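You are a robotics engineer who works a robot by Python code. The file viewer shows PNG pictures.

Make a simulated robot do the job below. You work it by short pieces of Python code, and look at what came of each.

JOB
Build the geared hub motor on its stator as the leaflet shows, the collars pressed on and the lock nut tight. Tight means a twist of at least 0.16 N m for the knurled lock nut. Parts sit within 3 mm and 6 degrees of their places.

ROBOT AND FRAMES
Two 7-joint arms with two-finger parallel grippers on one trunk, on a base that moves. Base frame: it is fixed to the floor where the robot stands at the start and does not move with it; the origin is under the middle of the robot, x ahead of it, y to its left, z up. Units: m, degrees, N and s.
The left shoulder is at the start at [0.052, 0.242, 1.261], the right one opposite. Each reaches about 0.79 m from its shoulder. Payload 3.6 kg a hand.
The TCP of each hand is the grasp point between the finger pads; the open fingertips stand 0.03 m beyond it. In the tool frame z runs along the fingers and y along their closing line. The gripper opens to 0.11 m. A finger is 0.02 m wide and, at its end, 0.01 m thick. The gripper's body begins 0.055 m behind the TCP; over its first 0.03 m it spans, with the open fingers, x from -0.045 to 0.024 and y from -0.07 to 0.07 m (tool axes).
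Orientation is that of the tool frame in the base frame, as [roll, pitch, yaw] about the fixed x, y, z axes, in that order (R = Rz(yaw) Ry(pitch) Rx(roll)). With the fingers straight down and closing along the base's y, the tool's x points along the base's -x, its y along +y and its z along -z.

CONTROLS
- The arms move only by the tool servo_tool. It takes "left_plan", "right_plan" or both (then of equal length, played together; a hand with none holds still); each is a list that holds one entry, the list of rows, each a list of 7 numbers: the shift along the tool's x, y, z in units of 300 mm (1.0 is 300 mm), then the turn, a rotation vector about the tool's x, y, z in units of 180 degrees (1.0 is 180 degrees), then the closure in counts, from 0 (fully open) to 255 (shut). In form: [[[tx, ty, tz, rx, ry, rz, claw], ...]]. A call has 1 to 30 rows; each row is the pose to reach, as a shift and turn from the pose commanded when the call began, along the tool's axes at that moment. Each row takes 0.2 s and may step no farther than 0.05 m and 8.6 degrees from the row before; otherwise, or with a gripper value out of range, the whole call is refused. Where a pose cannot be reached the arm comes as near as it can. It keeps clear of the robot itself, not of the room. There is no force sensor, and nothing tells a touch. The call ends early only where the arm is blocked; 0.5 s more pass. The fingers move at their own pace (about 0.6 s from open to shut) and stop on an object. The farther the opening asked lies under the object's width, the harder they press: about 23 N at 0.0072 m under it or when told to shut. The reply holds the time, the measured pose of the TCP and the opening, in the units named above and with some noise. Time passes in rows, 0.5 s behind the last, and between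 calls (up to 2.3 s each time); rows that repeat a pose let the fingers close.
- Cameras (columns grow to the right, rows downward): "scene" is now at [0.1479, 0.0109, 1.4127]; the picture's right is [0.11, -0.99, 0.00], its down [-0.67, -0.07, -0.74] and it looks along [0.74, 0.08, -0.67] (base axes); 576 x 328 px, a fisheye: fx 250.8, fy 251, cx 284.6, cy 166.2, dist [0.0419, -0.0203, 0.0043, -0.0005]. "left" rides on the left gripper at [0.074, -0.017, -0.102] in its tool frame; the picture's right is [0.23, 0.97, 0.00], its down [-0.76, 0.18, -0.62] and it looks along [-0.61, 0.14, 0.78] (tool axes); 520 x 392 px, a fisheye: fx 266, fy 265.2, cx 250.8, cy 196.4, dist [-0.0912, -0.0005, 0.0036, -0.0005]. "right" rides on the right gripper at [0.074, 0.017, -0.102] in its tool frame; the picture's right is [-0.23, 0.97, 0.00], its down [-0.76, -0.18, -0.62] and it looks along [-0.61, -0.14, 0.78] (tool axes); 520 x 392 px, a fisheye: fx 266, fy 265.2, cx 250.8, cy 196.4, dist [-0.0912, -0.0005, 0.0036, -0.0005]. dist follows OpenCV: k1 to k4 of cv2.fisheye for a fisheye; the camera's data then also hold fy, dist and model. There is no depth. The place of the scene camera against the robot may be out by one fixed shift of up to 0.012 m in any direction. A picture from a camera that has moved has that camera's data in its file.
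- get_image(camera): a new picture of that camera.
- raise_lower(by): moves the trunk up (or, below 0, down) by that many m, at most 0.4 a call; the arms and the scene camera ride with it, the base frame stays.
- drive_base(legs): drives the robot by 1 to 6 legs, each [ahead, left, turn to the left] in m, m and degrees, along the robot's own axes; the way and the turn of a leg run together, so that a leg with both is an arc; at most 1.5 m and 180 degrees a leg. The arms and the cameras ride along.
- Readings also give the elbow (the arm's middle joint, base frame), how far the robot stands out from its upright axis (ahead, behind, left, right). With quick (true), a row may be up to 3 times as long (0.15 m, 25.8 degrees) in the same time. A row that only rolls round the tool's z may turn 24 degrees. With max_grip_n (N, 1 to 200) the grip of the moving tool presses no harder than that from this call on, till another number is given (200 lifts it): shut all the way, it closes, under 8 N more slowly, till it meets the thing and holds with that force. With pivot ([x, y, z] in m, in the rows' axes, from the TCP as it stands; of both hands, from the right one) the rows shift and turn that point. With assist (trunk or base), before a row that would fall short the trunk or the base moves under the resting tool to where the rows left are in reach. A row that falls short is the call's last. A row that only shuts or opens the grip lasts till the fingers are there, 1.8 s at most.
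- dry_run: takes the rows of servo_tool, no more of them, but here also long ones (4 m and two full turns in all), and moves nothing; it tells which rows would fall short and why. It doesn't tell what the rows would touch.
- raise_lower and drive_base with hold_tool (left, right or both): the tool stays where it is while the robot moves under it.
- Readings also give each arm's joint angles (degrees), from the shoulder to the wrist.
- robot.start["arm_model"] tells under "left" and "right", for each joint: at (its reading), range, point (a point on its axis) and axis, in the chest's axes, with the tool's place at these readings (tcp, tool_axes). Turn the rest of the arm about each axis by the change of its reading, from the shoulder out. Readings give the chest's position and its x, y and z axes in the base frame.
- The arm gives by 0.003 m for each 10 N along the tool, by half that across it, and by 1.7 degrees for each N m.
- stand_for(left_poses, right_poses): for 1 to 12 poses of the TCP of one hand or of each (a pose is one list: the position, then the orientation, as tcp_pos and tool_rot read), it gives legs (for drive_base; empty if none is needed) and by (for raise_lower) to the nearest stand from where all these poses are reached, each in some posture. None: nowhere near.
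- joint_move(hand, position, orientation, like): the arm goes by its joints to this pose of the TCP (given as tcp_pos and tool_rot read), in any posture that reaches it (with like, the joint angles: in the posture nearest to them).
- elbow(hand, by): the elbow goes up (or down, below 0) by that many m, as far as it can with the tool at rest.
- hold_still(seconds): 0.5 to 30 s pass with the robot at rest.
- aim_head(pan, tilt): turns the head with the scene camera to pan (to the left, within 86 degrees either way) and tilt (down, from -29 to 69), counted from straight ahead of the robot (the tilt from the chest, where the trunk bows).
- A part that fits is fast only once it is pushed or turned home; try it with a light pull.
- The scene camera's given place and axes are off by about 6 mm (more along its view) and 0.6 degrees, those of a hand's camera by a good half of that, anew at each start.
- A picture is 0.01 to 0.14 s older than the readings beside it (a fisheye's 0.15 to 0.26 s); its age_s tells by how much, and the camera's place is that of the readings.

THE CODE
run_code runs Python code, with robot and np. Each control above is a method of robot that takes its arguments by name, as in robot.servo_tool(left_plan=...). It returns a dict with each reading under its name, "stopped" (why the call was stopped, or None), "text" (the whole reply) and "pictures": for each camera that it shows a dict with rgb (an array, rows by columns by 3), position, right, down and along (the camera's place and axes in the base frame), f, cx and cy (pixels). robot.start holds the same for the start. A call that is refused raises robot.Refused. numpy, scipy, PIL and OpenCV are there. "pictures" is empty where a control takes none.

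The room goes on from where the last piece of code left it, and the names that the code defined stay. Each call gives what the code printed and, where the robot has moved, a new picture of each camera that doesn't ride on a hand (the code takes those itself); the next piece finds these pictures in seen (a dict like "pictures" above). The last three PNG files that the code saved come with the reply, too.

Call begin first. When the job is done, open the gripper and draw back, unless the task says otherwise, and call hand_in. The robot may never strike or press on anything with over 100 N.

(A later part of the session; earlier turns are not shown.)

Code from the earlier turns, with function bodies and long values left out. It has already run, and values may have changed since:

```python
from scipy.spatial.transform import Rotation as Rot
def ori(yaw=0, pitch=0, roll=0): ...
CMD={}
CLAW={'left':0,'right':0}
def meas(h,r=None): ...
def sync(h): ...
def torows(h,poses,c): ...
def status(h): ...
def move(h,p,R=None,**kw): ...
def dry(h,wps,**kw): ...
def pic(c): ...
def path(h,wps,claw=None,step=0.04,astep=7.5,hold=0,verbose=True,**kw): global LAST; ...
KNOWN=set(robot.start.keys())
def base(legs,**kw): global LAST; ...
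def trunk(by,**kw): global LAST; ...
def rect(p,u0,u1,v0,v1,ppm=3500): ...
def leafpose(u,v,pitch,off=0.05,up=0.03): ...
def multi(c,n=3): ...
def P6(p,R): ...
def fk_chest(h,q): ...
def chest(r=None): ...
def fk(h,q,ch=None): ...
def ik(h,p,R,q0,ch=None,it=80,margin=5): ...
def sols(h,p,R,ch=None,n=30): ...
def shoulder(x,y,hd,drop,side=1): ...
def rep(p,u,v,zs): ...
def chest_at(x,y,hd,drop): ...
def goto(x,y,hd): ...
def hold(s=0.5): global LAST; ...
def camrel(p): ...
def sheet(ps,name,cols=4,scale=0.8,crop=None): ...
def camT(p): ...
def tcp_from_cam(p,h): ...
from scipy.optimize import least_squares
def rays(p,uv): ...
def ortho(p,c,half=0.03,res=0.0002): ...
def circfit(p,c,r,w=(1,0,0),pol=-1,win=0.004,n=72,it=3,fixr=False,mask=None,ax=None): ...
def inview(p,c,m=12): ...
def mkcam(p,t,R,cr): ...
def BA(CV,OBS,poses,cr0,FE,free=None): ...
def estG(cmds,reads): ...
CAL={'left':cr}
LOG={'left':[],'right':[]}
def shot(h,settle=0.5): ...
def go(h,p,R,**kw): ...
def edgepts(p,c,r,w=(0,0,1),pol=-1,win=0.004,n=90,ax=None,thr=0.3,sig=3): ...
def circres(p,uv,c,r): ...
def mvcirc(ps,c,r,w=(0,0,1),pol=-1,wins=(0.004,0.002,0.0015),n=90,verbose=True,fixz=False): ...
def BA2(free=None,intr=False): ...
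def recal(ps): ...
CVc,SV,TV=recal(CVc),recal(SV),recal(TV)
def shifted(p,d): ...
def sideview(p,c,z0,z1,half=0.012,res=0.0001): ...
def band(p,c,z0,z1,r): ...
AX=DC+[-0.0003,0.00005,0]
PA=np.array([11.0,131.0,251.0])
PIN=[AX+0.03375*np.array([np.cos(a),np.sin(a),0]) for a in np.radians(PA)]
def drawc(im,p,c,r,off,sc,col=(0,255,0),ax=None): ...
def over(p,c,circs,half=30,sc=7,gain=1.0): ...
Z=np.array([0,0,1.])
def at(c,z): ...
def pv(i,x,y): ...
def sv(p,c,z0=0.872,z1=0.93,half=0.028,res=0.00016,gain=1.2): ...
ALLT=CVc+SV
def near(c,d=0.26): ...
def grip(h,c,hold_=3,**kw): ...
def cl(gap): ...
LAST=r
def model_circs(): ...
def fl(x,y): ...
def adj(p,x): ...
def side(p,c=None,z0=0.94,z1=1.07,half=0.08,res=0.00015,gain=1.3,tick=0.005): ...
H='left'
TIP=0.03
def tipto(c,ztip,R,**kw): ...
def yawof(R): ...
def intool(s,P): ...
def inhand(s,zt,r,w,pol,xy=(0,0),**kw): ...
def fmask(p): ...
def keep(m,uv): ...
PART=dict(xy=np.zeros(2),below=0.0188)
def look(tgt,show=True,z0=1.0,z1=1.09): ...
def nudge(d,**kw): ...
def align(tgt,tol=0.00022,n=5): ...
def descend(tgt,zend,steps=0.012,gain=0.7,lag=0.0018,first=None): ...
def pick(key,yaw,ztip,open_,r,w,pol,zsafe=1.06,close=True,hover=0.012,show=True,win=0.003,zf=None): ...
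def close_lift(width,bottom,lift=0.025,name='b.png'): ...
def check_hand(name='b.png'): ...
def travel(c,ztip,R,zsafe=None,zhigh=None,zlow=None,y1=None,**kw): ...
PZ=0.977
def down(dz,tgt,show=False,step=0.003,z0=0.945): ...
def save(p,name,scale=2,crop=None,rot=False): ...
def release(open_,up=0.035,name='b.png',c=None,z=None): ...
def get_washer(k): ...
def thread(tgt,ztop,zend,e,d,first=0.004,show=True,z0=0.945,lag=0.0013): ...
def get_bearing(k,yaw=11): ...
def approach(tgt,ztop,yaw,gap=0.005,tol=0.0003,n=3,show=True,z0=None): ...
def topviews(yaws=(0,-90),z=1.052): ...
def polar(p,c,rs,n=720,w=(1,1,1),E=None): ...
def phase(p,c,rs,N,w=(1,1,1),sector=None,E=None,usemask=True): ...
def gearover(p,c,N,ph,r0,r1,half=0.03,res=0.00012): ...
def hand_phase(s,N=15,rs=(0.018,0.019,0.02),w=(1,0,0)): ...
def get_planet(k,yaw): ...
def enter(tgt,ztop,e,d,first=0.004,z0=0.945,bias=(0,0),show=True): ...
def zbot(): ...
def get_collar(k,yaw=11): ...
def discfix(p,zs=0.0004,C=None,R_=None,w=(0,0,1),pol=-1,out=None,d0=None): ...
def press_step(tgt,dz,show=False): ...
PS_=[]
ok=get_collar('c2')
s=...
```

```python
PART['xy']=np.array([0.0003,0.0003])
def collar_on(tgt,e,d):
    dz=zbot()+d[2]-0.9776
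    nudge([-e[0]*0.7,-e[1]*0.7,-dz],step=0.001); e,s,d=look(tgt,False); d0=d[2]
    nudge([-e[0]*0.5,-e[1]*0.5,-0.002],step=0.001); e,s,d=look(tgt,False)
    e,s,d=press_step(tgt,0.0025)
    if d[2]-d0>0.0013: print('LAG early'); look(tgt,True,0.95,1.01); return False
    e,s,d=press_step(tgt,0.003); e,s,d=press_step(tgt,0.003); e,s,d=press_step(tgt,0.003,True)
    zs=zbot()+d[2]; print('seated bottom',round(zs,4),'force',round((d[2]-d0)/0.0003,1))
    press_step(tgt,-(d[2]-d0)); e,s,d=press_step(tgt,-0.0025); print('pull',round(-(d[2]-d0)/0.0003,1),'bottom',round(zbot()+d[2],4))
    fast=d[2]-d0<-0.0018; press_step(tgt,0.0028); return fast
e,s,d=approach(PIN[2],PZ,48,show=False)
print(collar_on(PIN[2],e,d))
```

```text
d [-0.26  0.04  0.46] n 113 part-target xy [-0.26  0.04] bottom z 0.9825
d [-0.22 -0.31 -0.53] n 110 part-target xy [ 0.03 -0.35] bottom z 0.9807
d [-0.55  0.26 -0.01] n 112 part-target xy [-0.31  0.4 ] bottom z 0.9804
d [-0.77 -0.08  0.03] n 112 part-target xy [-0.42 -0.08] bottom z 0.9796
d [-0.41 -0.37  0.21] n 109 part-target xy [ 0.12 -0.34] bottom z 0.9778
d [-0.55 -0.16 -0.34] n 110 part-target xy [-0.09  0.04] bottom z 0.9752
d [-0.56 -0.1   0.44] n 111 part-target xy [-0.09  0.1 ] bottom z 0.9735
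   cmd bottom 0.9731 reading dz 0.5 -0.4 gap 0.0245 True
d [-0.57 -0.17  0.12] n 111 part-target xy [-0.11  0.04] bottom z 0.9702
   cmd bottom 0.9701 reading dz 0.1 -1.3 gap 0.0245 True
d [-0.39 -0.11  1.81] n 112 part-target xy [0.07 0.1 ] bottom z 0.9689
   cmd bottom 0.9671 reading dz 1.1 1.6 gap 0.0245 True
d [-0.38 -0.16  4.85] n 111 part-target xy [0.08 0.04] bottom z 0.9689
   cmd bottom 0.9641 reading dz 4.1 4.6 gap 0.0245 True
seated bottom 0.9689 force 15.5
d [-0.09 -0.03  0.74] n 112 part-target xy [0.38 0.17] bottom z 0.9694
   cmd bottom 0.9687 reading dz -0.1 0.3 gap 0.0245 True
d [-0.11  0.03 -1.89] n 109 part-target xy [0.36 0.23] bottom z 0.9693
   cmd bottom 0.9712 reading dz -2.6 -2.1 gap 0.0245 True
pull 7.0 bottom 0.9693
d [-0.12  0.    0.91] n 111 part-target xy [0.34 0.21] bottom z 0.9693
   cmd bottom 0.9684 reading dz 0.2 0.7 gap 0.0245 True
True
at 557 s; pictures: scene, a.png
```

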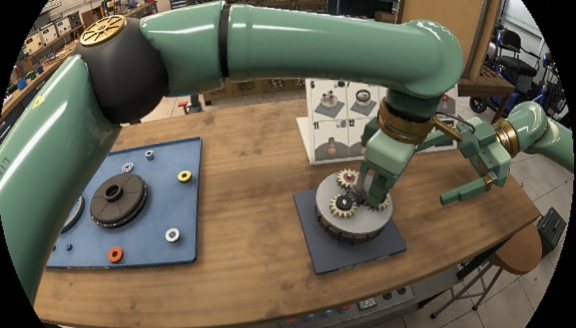

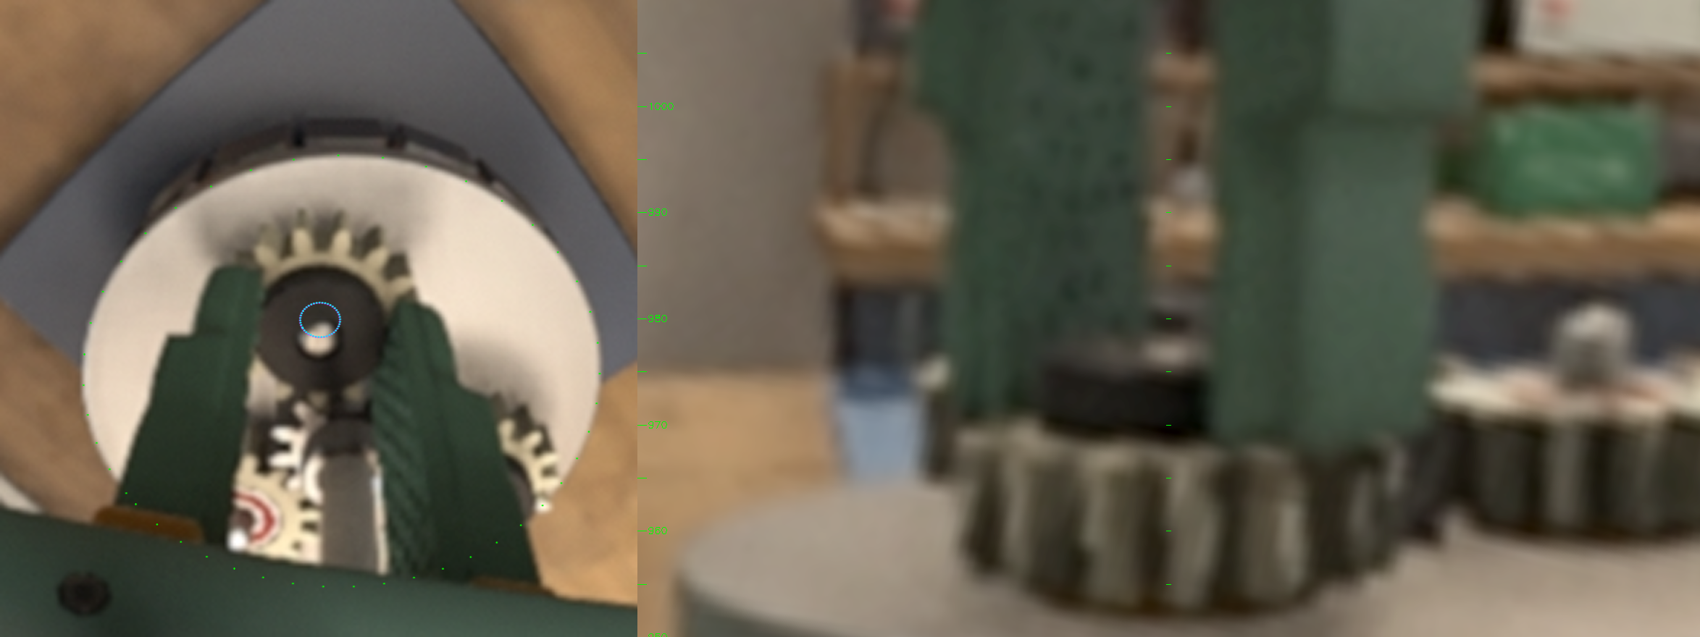

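```python
nudge([0,0,0.0006]); sf=release(0.032,c=PIN[2],name='c.png')
ok=get_collar('c1'); print(ok,status(H),LAST['chest position'])
```

```text
NOT REACHABLE left hand would fall short: row 6, 7 (row 6: the arm is stretched; short by 0.023 m and 1.0 degrees; the last pose is in reach with the trunk moved by -0.1 m; with assist the robot looks for a place from which the rows are in reach)
None left pos [ 0.6713 -0.1858  1.0349] err(mm) [-0.9  0.  -0.2] roterr [0.1 0.  0. ] gap 0.0314 J [121.8, -13.9, -95.1, 71.1, 145.2, -105.7, 165.1] t 560.7 [0.3144, -0.0411, 1.1326]
at 561 s; pictures: scene, c.png
```

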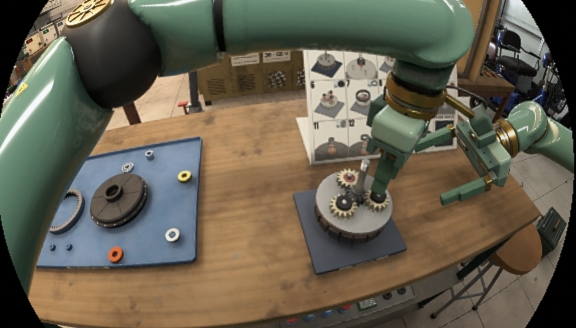

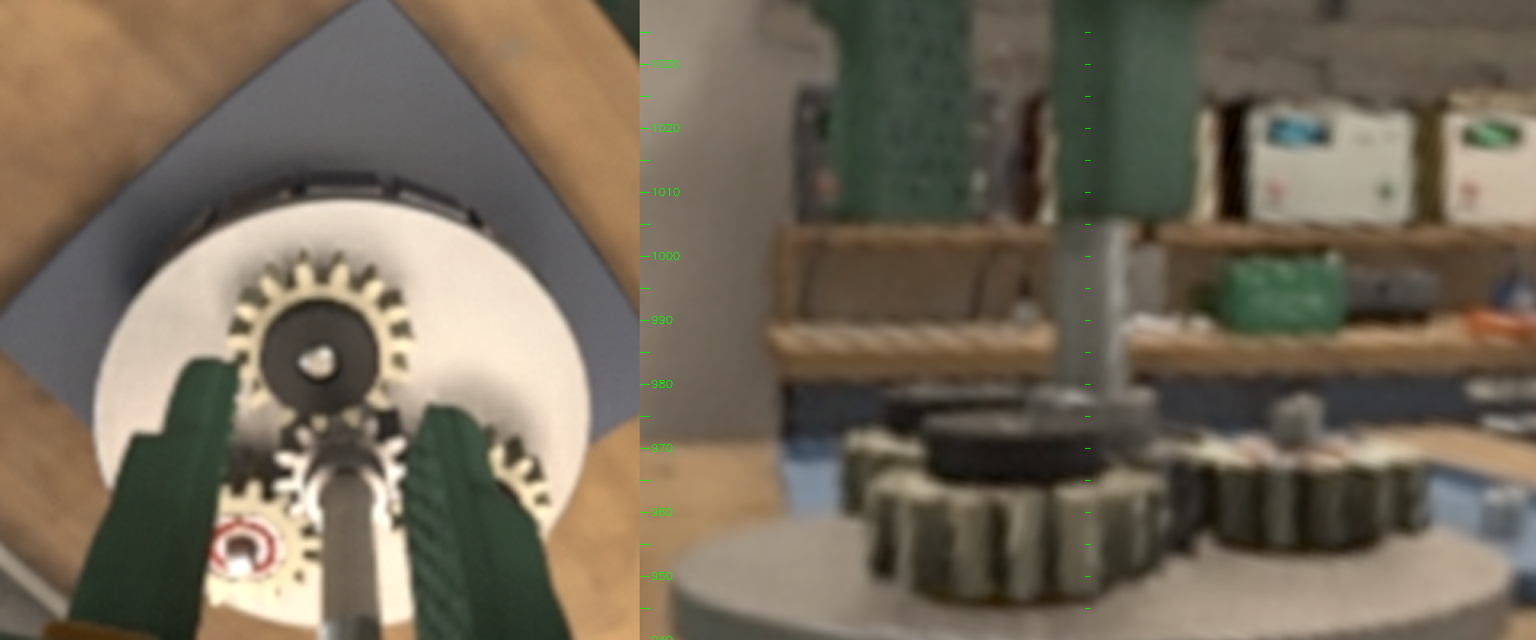

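```python
def logstat(h,a=0,b=None):
    L=LOG[h][a:b]; dp=np.array([[r[0]-c[0],k[0]-c[0]] for c,r,k in L]).mean(1); dr=np.array([[(r[1]*c[1].inv()).as_rotvec(),(k[1]*c[1].inv()).as_rotvec()] for c,r,k in L]).mean(1)
    print(len(L),'dp',(np.median(dp,0)*1000).round(2),'dr',np.degrees(dr.mean(0)).round(3),'sd',np.degrees(dr.std(0)).round(2))
logstat(H); logstat(H,-60)
travel([0.72,0.45,0],0.96,ori(11))
def base_hold(dx,dy):
    global LAST
    hd=LAST['robot x, y, heading'][2]; d=Rot.from_euler('z',-hd,degrees=True).apply([dx,dy,0])
    r=robot.drive_base(legs=[[float(d[0]),float(d[1]),0]],hold_tool='both'); LAST=r
    print(r['stopped'],r['robot x, y, heading'],[l for l in r['text'].split('\n') if l.split(':')[0] not in KNOWN]); print(status('left')); print(status('right'))
HOME=np.array(LAST['robot x, y, heading']); print(HOME)
base_hold(-0.024,0.117)
```

```text
218 dp [ 0.22 -0.08 -0.12] dr [-0.005 -0.017 -0.004] sd [0.15 0.13 0.14]
60 dp [ 0.17 -0.11 -0.26] dr [ 0.091 -0.024  0.031] sd [0.13 0.1  0.09]
left pos [0.7203 0.4501 0.9902] err(mm) [0.3 0.1 0.2] roterr [ 0.2 -0.1  0. ] gap 0.0355 J [102.1, 76.0, -80.6, 91.3, 133.3, -124.0, 69.3] t 565.9
[ 0.2437 -0.0415 -0.1   ]
None [0.2161, 0.0769, 0.2] []
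left pos [0.7204 0.4497 0.9899] err(mm) [ 0.4 -0.3 -0.1] roterr [ 0.2 -0.1  0. ] gap 0.0355 J [103.0, 64.6, -83.0, 99.0, 133.6, -121.7, 87.2] t 569.2
right pos [ 0.6959 -0.2983  1.0154] err(mm) [0.9 1.7 0.4] roterr [ 0. -0.  0.] gap 0.1101 J [120.5, 75.6, -119.0, 82.0, -50.8, 97.7, 53.7] t 569.2
at 569 s; pictures: scene
```

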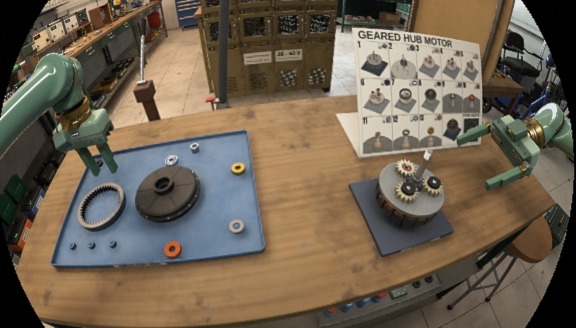

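```python
ok=get_collar('c1'); print(ok,status(H),LAST['chest position'])
```

```text
see [ 0.12  0.17 42.  ] 12.38 0.82
see [ 0.02 -0.93 33.  ] 12.47 0.88
see [-0.24  0.3  25.1 ] 12.55 0.92 gap 0.0355
gap 0.0251
in hand [-1.25  0.03 25.1 ] 12.65 0.65 gap 0.0251 below 0.0011
bore [-0.43  0.23 25.1 ] 0.004883318504860973 0.8472222222222222
True left pos [0.8199 0.5828 0.9405] err(mm) [-0.7 -0.3 -0.1] roterr [0.2 0.  0. ] gap 0.0251 J [95.1, 48.7, -74.5, 45.5, 118.1, -116.2, 45.5] t 578.5 [0.288, 0.0757, 1.1344]
at 578 s; pictures: scene, b.png
```

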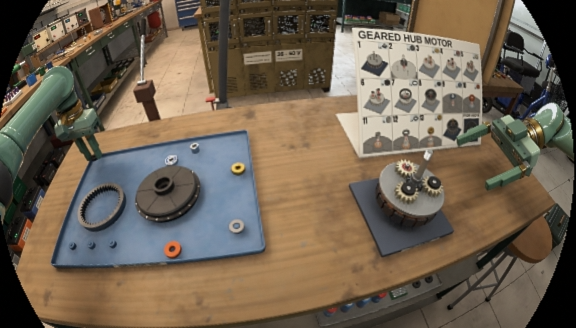

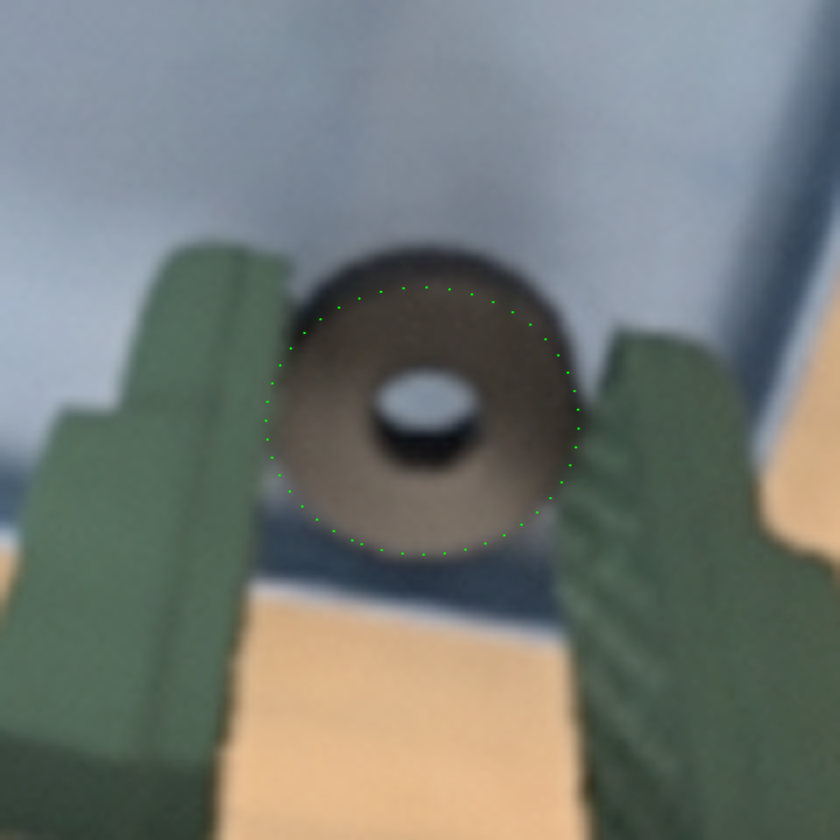

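```python
PART['xy']=np.array([-0.0003,0.0003])
travel([0.72,0.42,0],0.96,ori(11),verbose=False)
X,Y,_=LAST['robot x, y, heading']; base_hold(HOME[0]-X-0.003,HOME[1]-Y)
e,s,d=approach(PIN[0],PZ,31,z0=0.945)
```

```text
None [0.2372, -0.0454, 0.0] []
left pos [0.7194 0.4221 0.9906] err(mm) [-0.6  2.1  0.6] roterr [0.2 0.  0. ] gap 0.0251 J [101.1, 74.6, -81.0, 95.1, 133.0, -122.7, 73.9] t 583.3
right pos [ 0.6964 -0.2968  1.0155] err(mm) [1.4 3.2 0.5] roterr [-0.1  0.   0.1] gap 0.1101 J [119.4, 75.7, -116.1, 106.0, -44.6, 70.6, 75.9] t 583.3
d [-1.62  1.75 -1.41] n 118 part-target xy [-1.62  1.75] bottom z 0.9806
d [-2.29  2.15 -1.38] n 137 part-target xy [-0.67  0.4 ] bottom z 0.9798
d [-2.05  2.11 -1.14] n 133 part-target xy [-0.1   0.16] bottom z 0.9793
d [-1.54  1.89 -0.91] n 117 part-target xy [ 0.45 -0.11] bottom z 0.9787
at 592 s; pictures: scene, a.png
```

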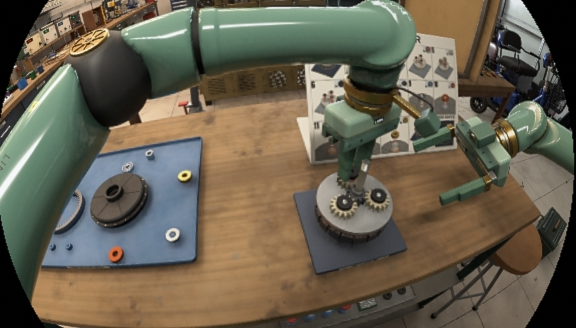

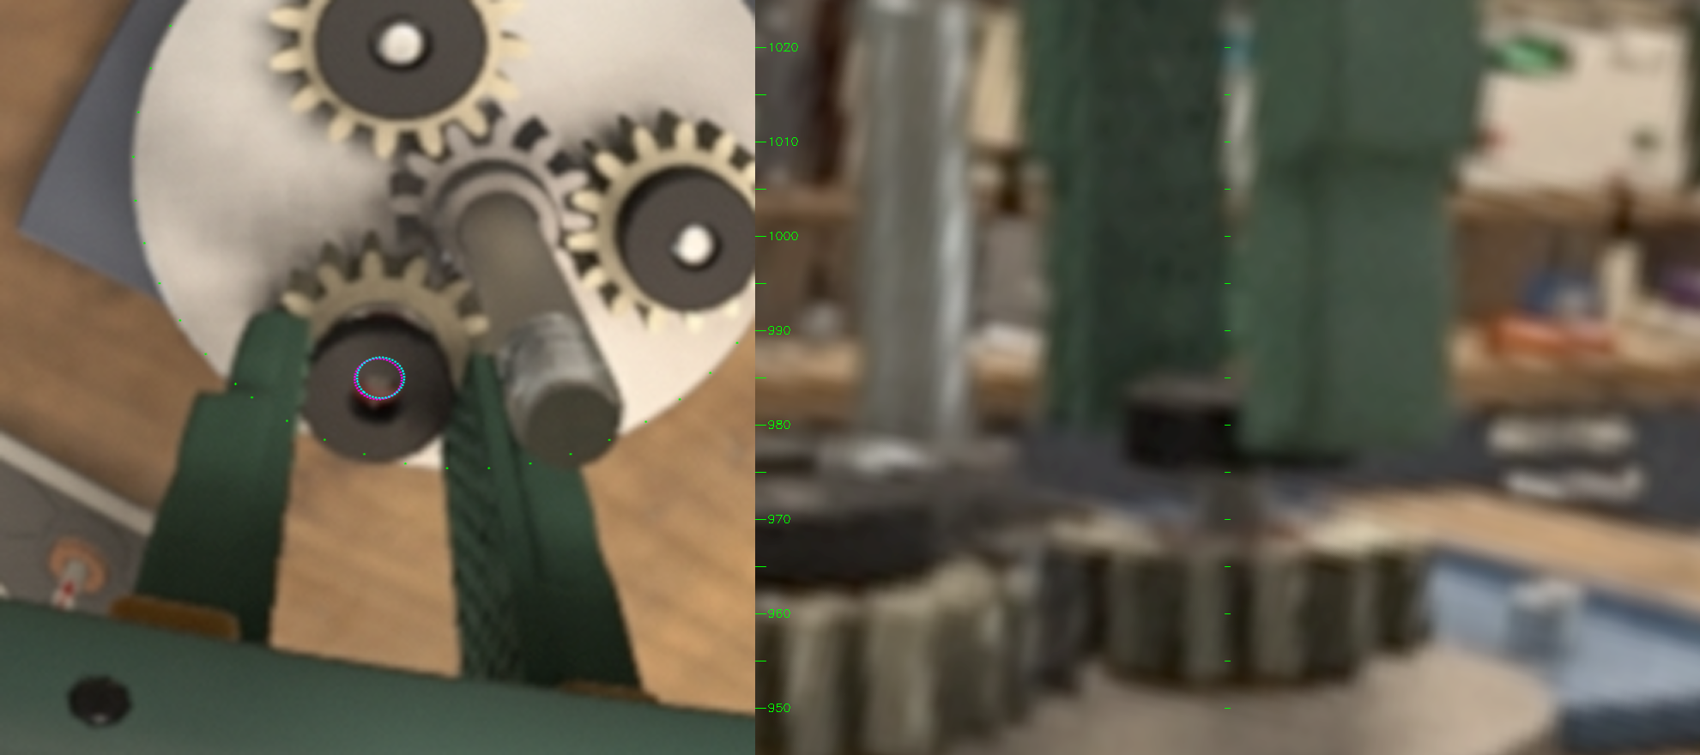

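```python
fast=collar_on(PIN[0],e*1.3,d); print(fast)
```

```text
d [-2.18  2.32 -0.98] n 136 part-target xy [-0.43  0.37] bottom z 0.9775
d [-2.29  2.01 -1.21] n 139 part-target xy [-0.33 -0.12] bottom z 0.9753
d [-2.25  1.9  -0.88] n 133 part-target xy [-0.3  -0.23] bottom z 0.9731
   cmd bottom 0.974 reading dz -1.9 -2.3 gap 0.0251 True
d [-2.52  1.97  0.74] n 126 part-target xy [-0.56 -0.16] bottom z 0.9718
   cmd bottom 0.971 reading dz 0.9 0.2 gap 0.0251 True
d [-2.44  1.78  3.26] n 135 part-target xy [-0.48 -0.35] bottom z 0.9713
   cmd bottom 0.968 reading dz 3.9 2.7 gap 0.0251 True
d [-2.36  1.78  5.58] n 133 part-target xy [-0.4  -0.35] bottom z 0.9706
   cmd bottom 0.965 reading dz 5.8 5.7 gap 0.0251 True
seated bottom 0.9706 force 21.9
d [-2.45  1.86 -0.72] n 135 part-target xy [-0.49 -0.27] bottom z 0.9709
   cmd bottom 0.9716 reading dz -0.7 -0.8 gap 0.0251 True
d [-2.47  1.89 -3.09] n 141 part-target xy [-0.51 -0.24] bottom z 0.971
   cmd bottom 0.9741 reading dz -3.2 -3.3 gap 0.0251 True
pull 7.0 bottom 0.971
d [-2.44  1.88 -0.34] n 130 part-target xy [-0.48 -0.25] bottom z 0.9709
   cmd bottom 0.9713 reading dz -0.4 -0.5 gap 0.0251 True
True
at 605 s; pictures: scene, a.png
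```

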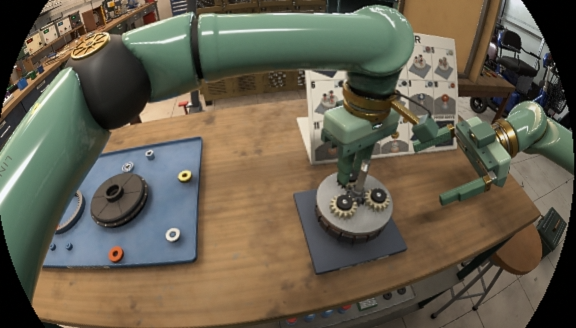

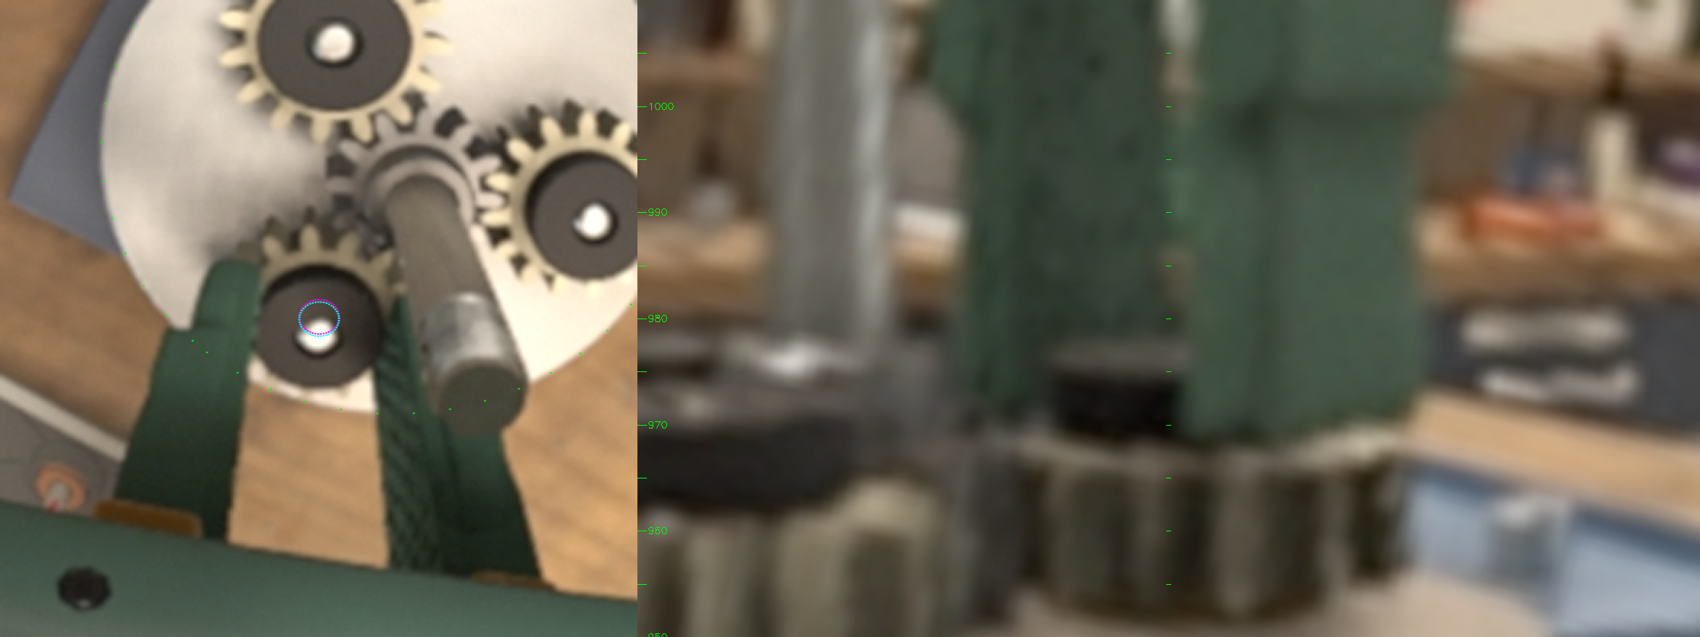

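```python
nudge([0,0,0.0004]); sf=release(0.032,c=PIN[0],name='c.png')
grip(H,cl(0.07),1,verbose=False)
n0=len(LOG[H]); TP=topviews((11,-49,-109,-169,-80,-20)); logstat(H,n0); logstat(H,n0-12)
print([((p['position']-mkcam(p,*p['cmd'],CAL[H])['position'])*1000).round(1).tolist() for p in TP])
for k in range(3): print(k,[round(phase(p,at(PIN[k],0.9693),[0.0185,0.0195,0.02],15,(1,0,-1),sector=(PA[k],110))[0]%24,1) for p in TP])
sheet([ortho(p,at(AX,0.9693),0.06,0.00018) for p in TP[:2]],'a.png',2,1)
```

```text
6 dp [-1.45  1.72 -1.74] dr [ 0.244  0.054 -0.035] sd [0.06 0.06 0.12]
18 dp [-1.66  1.83 -1.63] dr [ 0.267  0.099 -0.086] sd [0.14 0.12 0.08]
[[-2.3, 2.4, -1.3], [-1.9, 2.5, -0.8], [-1.8, 2.6, -1.6], [-1.2, 3.3, -0.7], [-2.1, 2.9, -1.5], [-2.2, 2.5, -1.1]]
0 [np.float64(13.2), np.float64(13.8), np.float64(13.1), np.float64(13.0), np.float64(13.6), np.float64(12.9)]
1 [np.float64(11.8), np.float64(12.9), np.float64(11.5), np.float64(11.1), np.float64(12.1), np.float64(11.5)]
2 [np.float64(12.0), np.float64(11.9), np.float64(12.2), np.float64(12.7), np.float64(12.3), np.float64(12.0)]
at 625 s; pictures: scene, c.png, a.png
```

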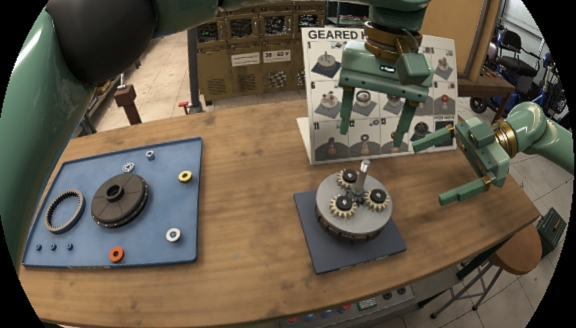

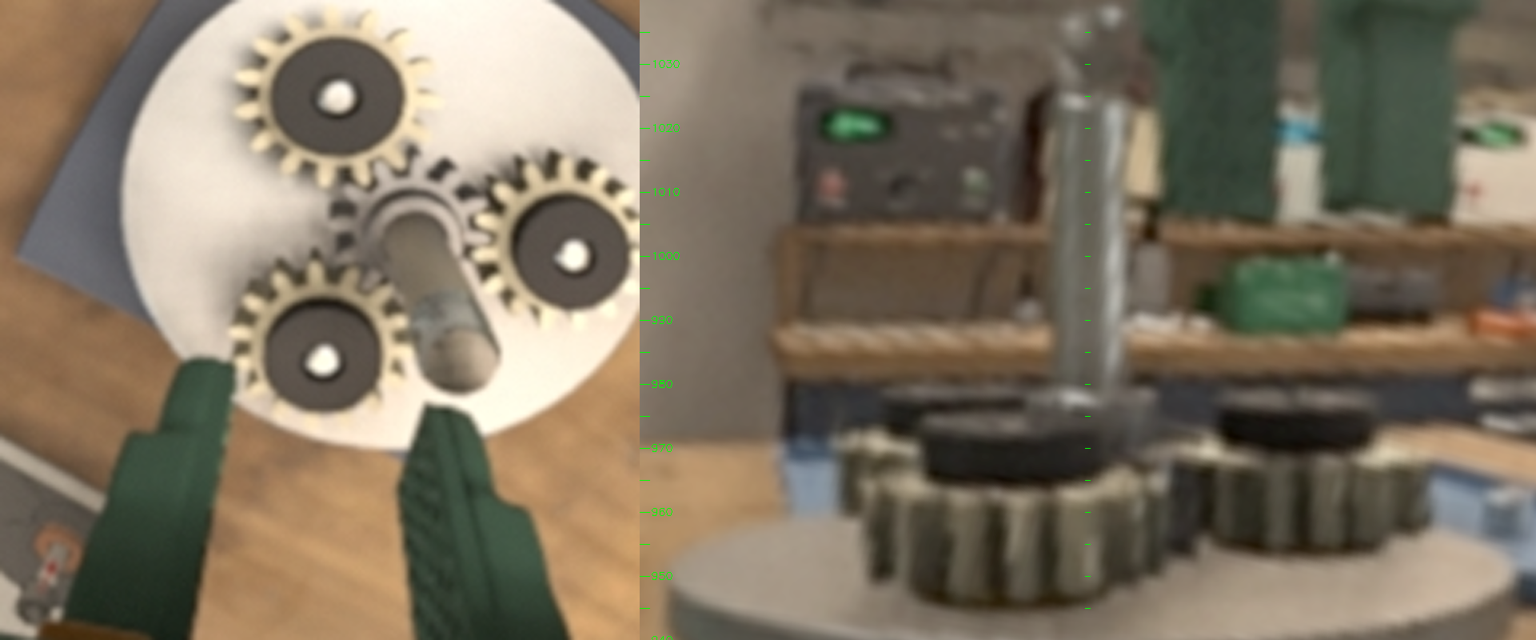

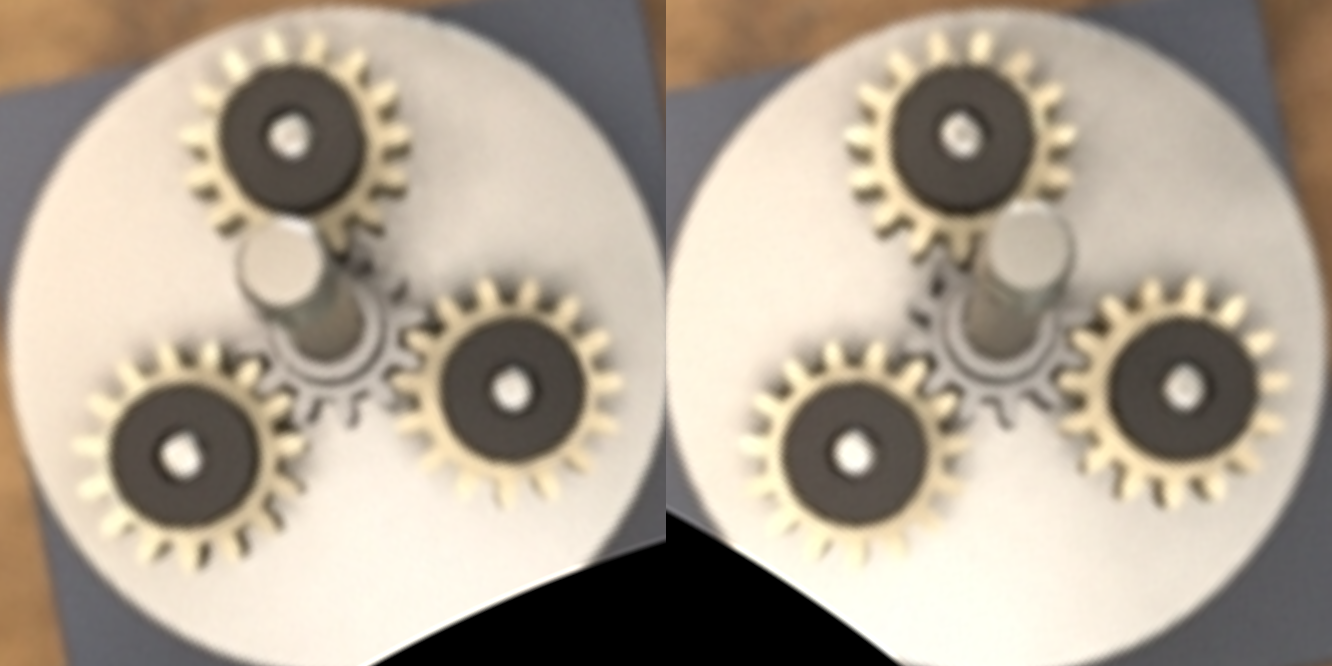

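```python
def regauge(h,dp,drdeg):
    p,R=CMD[h]; G=Rot.from_rotvec(np.radians(drdeg)); CMD[h]=(p+np.array(dp),G*R)
regauge(H,[-0.0017,0.0021,-0.0014],[0.2,0.07,-0.05])
c0=np.array([0.672,0.484,0.902]); RV=[p for p in ALLT if inview(p,c0,40) and np.linalg.norm(p['position']-c0)<0.3]; print(len(RV))
RC,RR,_=mvcirc(RV,c0,0.062,(1,0,-0.6),-1,wins=(0.007,0.004,0.002,0.0015))
for p in RV[:8]:
    f=circfit(p,RC,RR,(1,0,-0.6),-1,win=0.002); print(((f['c']-RC)*1000).round(1),[(N,np.round(phase(p,f['c'],[0.0515,0.0525,0.0535],N,(1,0,-0.6)),2).tolist()) for N in(41,42,43)])
sheet([over(SV[1],RC,[(RC,RR),(at(RC,0.884),RR),(RC,0.050),(RC,0.0555)],90,4,1.3),over(CVc[2],RC,[(RC,RR),(at(RC,0.884),RR),(RC,0.050),(RC,0.0555)],90,4,1.3)],'a.png',2,1.1)
```

```text
13
c [0.679  0.4865 0.9002] r 0.06322 med px 0.3 views 13
[-0.1  0.   0. ] [(41, [3.18, 2.05]), (42, [-2.12, 12.82]), (43, [-0.17, 0.41])]
[-0.   0.2  0. ] [(41, [3.2, 4.02]), (42, [-2.26, 11.55]), (43, [0.83, 1.85])]
[ 0.3 -0.3  0. ] [(41, [4.27, 4.37]), (42, [-2.19, 14.5]), (43, [-0.43, 2.06])]
[-0.4  0.7  0. ] [(41, [4.25, 2.54]), (42, [-2.19, 10.4]), (43, [-0.94, 2.01])]
[-0.4 -0.   0. ] [(41, [1.88, 1.6]), (42, [-2.07, 14.38]), (43, [-1.9, 0.91])]
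[-0.2 -0.2  0. ] [(41, [3.11, 2.97]), (42, [-1.89, 13.39]), (43, [1.45, 5.3])]
[-0.  -0.3  0. ] [(41, [1.72, 2.37]), (42, [-2.16, 12.77]), (43, [-0.21, 0.35])]
[-0.6  0.2  0. ] [(41, [1.42, 5.4]), (42, [-2.04, 14.97]), (43, [3.24, 4.86])]
at 625 s; pictures: a.png
```

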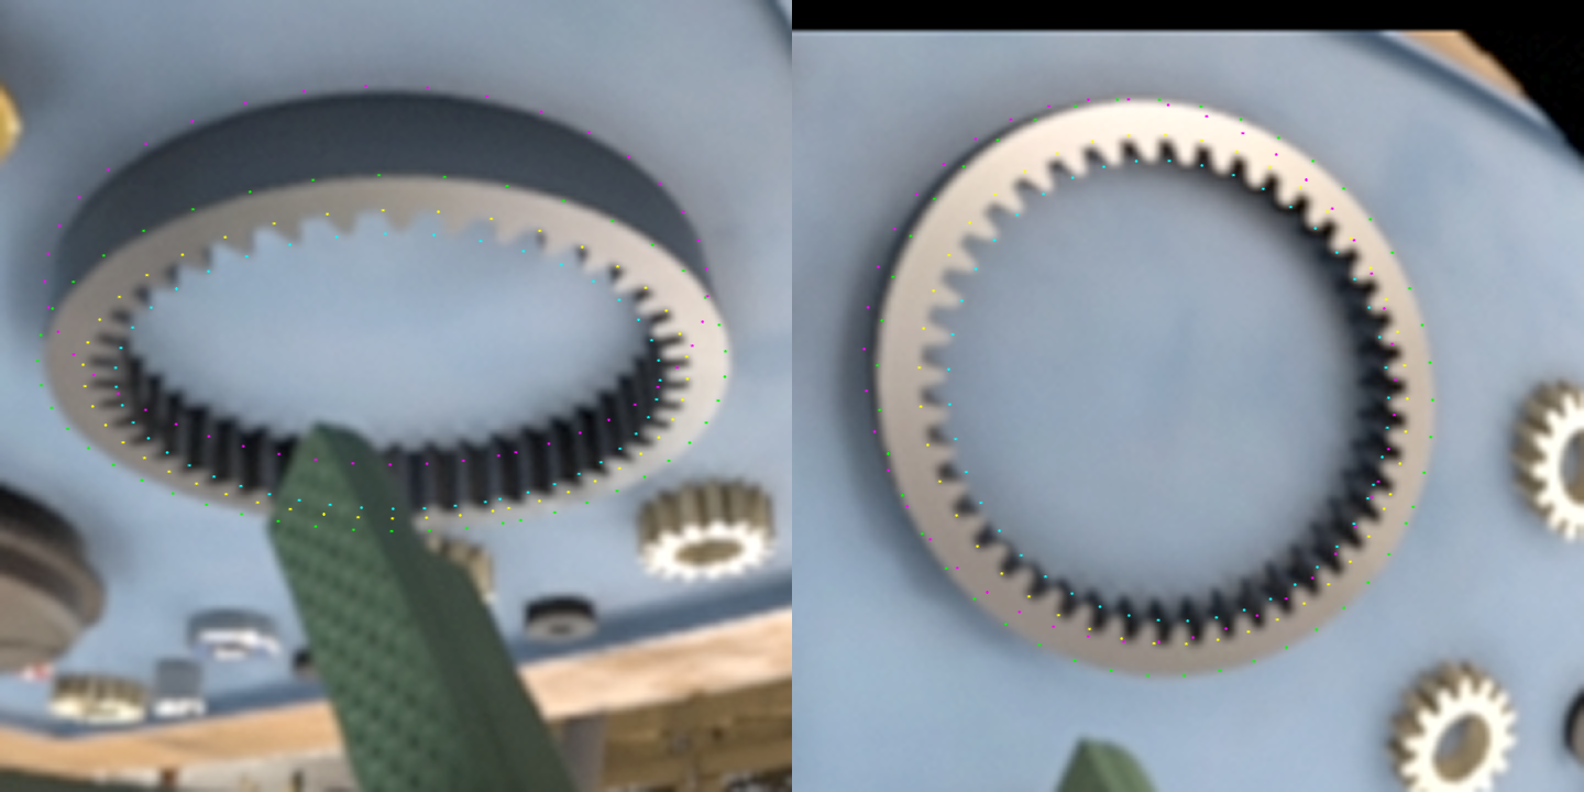

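```python
COL=[]
for k in range(3):
    c,r,_=mvcirc(TP,at(PIN[k],0.9757),0.0124,(1,0,0),1,wins=(0.002,0.0015),n=48); COL.append((c,r)); print(((c-PIN[k])*1000).round(2))
WR=(1,0,-0.6); RG=0.0565
def ringfit(s,c,nrm=np.array([0,0,1.]),r=None,w=WR,pol=-1,wins=(0.004,0.002,0.0015),tilt=True,out=None):
    r=r or RR; m=fmask(s); x=np.r_[c,np.cross(Z,nrm)[:2]]
    def E(x): return Rot.from_rotvec([x[3],x[4],0]).as_matrix()
    def res(x,uv):
        e=E(x); q=dict(s); q['position']=e.T@(s['position']-x[:3])
        for k in('right','down','along'): q[k]=e.T@s[k]
        return circres(q,uv,np.zeros(3),r)
    x0=x.copy()
    for win in wins:
        uv=keep(m,edgepts(s,x[:3],r,w,pol,win,180,ax=E(x)))
        f=least_squares(lambda x:np.r_[res(x,uv)/0.3,(x[2]-x0[2])/0.004,(x[3:]-x0[3:])/(0.1 if tilt else 1e-4)],x,loss='cauchy',x_scale=[0.001]*3+[0.01]*2); x=f.x
    return x[:3],E(x),int((np.abs(f.fun[:-3])<1.7).sum())
Yk=-2.13+8.5714*11-90; R=ori(Yk); CLAW[H]=cl(0.026); PART['below']=0
gp=RC+R.apply([0,RG,0]); travel(gp,0.915,R)
s=shot(H); c,E,n=ringfit(s,RC,tilt=False); print(((c-RC)*1000).round(2),n,intool(s,c)*1000,phase(s,c,[0.0515,0.0525,0.0535],42,WR))
save(over(s,(c+gp)/2,[(c,RR),(c,0.0503)],120,4,1.2),'a.png',1)
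```

```text
c [ 0.7155 -0.1475  0.9748] r 0.01311 med px 0.23 views 6
[ 0.1   0.18 20.97]
c [ 0.6601 -0.1288  0.9761] r 0.01288 med px 0.12 views 6
[-0.06 -0.07 22.25]
c [ 0.6715 -0.1861  0.9754] r 0.01298 med px 0.23 views 6
[ 0.18 -0.01 21.52]
left pos [0.6779 0.5411 0.9434] err(mm) [ 1.  -1.9 -1.6] roterr [-0.1 -0.1 -0.1] gap 0.0256 J [113.6, 84.8, -102.1, 84.2, 126.4, -109.5, 36.6] t 630.0
[ 0.37  1.73 -0.23] 114 [ -0.4385 -54.7839  45.0428] (np.float64(-1.9858158332477267), np.float64(12.056988164030669))
at 631 s; pictures: scene, a.png
```

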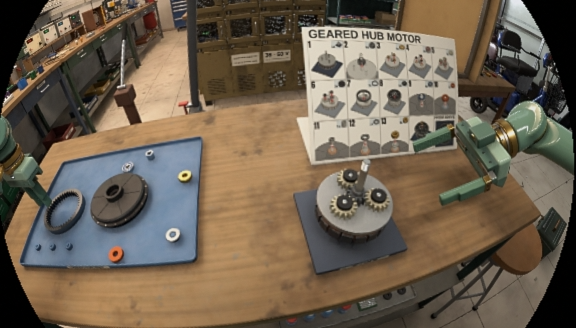

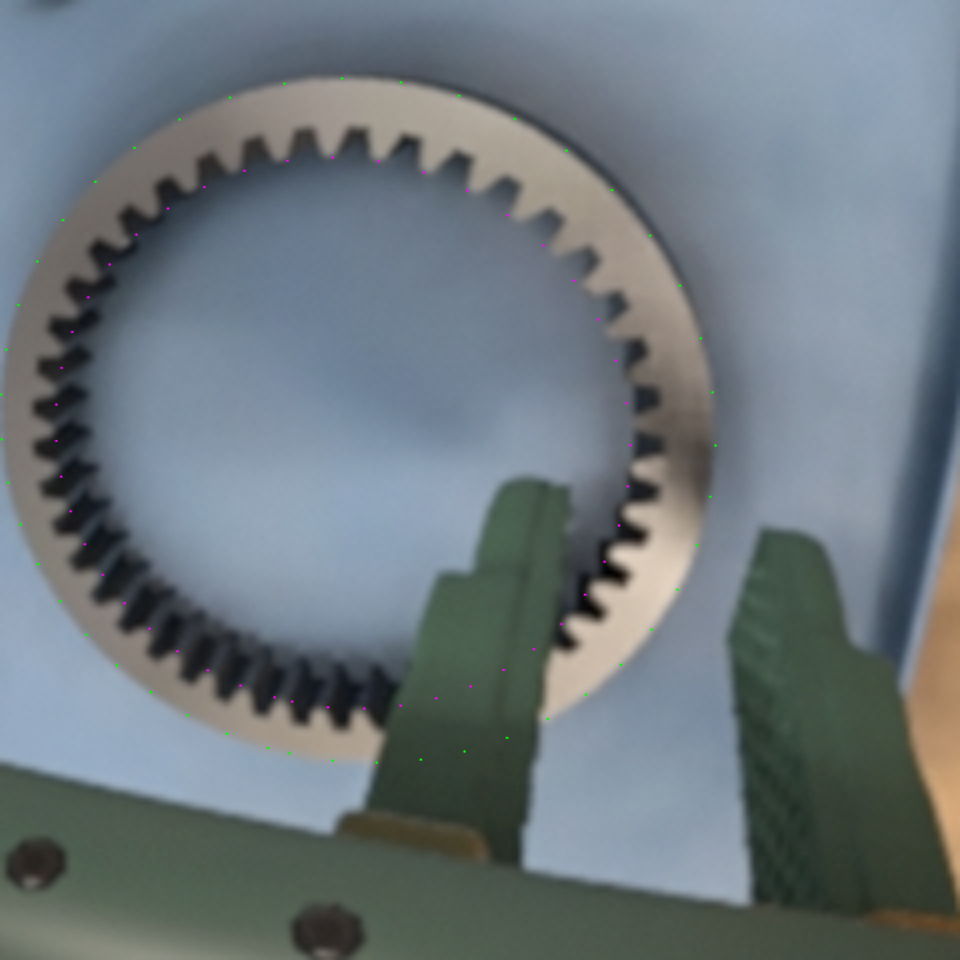

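```python
tipto(c+R.apply([0,RG,0]),0.8872,R,step=0.007)
s=shot(H); c,E,n=ringfit(s,c,tilt=False); print(n,intool(s,c)*1000)
t=intool(s,c); nudge(R.apply([t[0],t[1]+RG,0])*[0.7,0.7,0]) if np.hypot(t[0],t[1]+RG)>0.0006 else None
grip(H,cl(0.017),1,verbose=False); grip(H,255,3)
def ring_hand(s,ct):
    t,R=s['cmd']; c,E,n=ringfit(s,t+R.apply(ct)); ph=phase(s,c,[0.0515,0.0525,0.0535],42,WR,E=E); nt=R.inv().apply(E[:,2])
    print('ring in tool',(intool(s,c)*1000).round(2),'normal(deg)',np.degrees(nt[:2]).round(2),'n',n,'phase-yaw',round((ph[0]-yawof(R))%8.5714,2),round(ph[1],1),'gap',s['gap'])
    return intool(s,c),nt,(ph[0]-yawof(R))%8.5714
s=shot(H); ct,nt,ph=ring_hand(s,t)
nudge([0,0,0.012],step=0.003); s=shot(H); ct,nt,ph=ring_hand(s,ct); print(status(H))
s=shot(H,2.0); ct,nt,ph=ring_hand(s,ct)
save(over(s,CMD[H][0]+R.apply([0,-0.03,0.02]),[],130,4,1.2),'a.png',1)
```

```text
left pos [0.6786 0.5428 0.9173] err(mm) [ 1.3 -1.9  0.1] roterr [-0.1 -0.  -0.1] gap 0.0256 J [110.0, 84.3, -103.3, 83.5, 123.5, -102.9, 33.2] t 631.7
108 [  0.6733 -55.7557  18.1156]
left pos [0.6786 0.5443 0.9172] err(mm) [ 1.8 -0.9  0. ] roterr [-0.1 -0.1  0. ] gap 0.0129 J [109.9, 84.4, -103.2, 83.3, 123.6, -102.9, 33.0] t 634.6
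ring in tool [  0.65 -56.28  17.82] normal(deg) [-0.03 -0.74] n 108 phase-yaw 4.64 9.6 gap 0.0129
ring in tool [  0.71 -56.33  18.58] normal(deg) [-0.16 -1.32] n 104 phase-yaw 4.52 10.4 gap 0.0129
left pos [0.6763 0.5437 0.9294] err(mm) [-0.5 -1.5  0.2] roterr [0.3 0.1 0. ] gap 0.0129 J [111.0, 84.7, -102.1, 83.9, 124.3, -106.0, 34.7] t 636.9
ring in tool [  0.71 -56.37  18.62] normal(deg) [-0.05 -1.43] n 98 phase-yaw 4.55 9.3 gap 0.0129
at 639 s; pictures: scene, a.png
```

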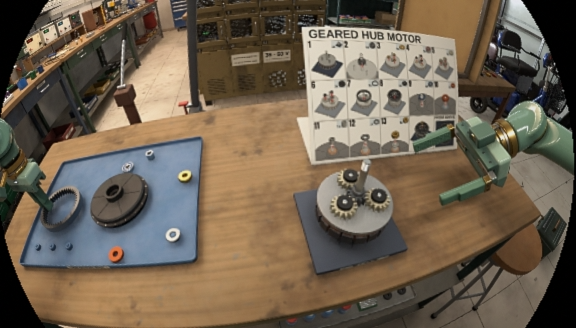

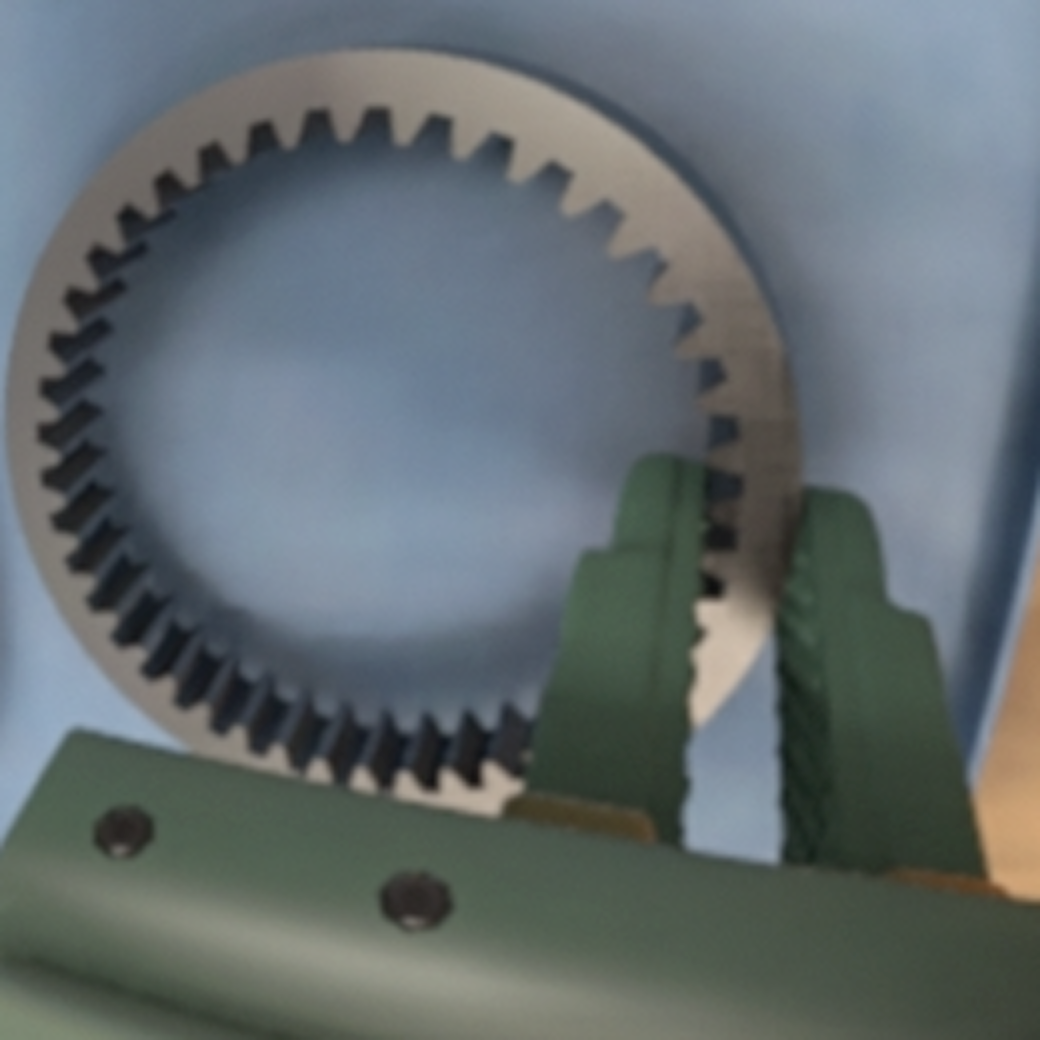

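```python
PART.update(xy=ct[:2],below=ct[2]+0.0155-TIP,zt=ct[2]); print(PART['below'])
Yp=7.21-ph-3*8.5714; R=ori(Yp); o=R.apply([*ct[:2],0])
travel(AX-o,1.062,R,zhigh=1.095,step=0.02,astep=4,y1=Yp)
def multifix(p,circs,d0=np.zeros(3),zs=0.0006):
    m=fmask(p); d=np.array(d0,float); z0=d[2]
    for win in(0.003,0.0015):
        U=[keep(m,edgepts(shifted(p,d),c,r,w,pol,win,n)) for c,r,w,pol,n in circs]
        f=least_squares(lambda x:np.r_[np.concatenate([circres(shifted(p,x),uv,c[0],c[1])/0.3 for uv,c in zip(U,circs) if len(uv)]),(x[2]-z0)/zs],d,loss='cauchy',x_scale=0.001); d=f.x
    return d,int((np.abs(f.fun[:-1])<1.7).sum())
COLC=[(at(PIN[k],0.9755),0.0130,(1,0,0),1,60) for k in range(3)]
def ringlook(show=True,z0=0.945,z1=1.02):
    s=shot(H); t,R=s['cmd']; rd=np.mean([s['tcp'][0],s['tcpcam'][0]],0)-t
    d,n=multifix(s,COLC,d0=[0,0,rd[2] if abs(rd[2])>0.002 else 0]); sf=shifted(s,d)
    c,E,n2=ringfit(sf,t+d+R.apply(ct),R.apply(nt),wins=(0.0025,0.0015)); php=phase(sf,c,[0.0515,0.0525,0.0535],42,(1,1,1),E=E)
    c2=t+d+R.apply(ct)
    print('d',(d*1000).round(2),n,'| fit-axis',((c-AX)[:2]*1000).round(2),'top',c[2].round(4),'tilt',np.degrees(E[:2,2]).round(2),n2,'| model-axis',((c2-AX)[:2]*1000).round(2),'top',c2[2].round(4),'| phase',round(php[0]%8.5714,2),round(php[1],1))
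    if show:
        im=over(sf,at(AX,c2[2]),[(c2,RR),(c2,0.0503)]+[(q[0],q[1]) for q in COLC],125,3.4,1.1); r=shot('right',0); im2=side(r,AX,z0,z1,0.08,0.000125)
        save(im,'a.png',1.2); save(im2,'b.png',1)
    return c2-AX,s,d
e,s,d=ringlook()
```

```text
0.004122360973199464
left pos [ 0.7048 -0.1027  1.0913] err(mm) [-0.2 -0.1 -0.7] roterr [-0.2  0.1  0.1] gap 0.0129 J [129.4, -0.1, -97.2, 77.9, 153.5, -108.4, 87.7] t 648.2
d [-0.48 -0.6  -0.74] 104 | fit-axis [-0.22  0.03] top 1.0723 tilt [-0.99 -4.41] 37 | model-axis [-0.48 -0.6 ] top 1.0726 | phase 7.8 15.9
at 649 s; pictures: scene, a.png, b.png
```

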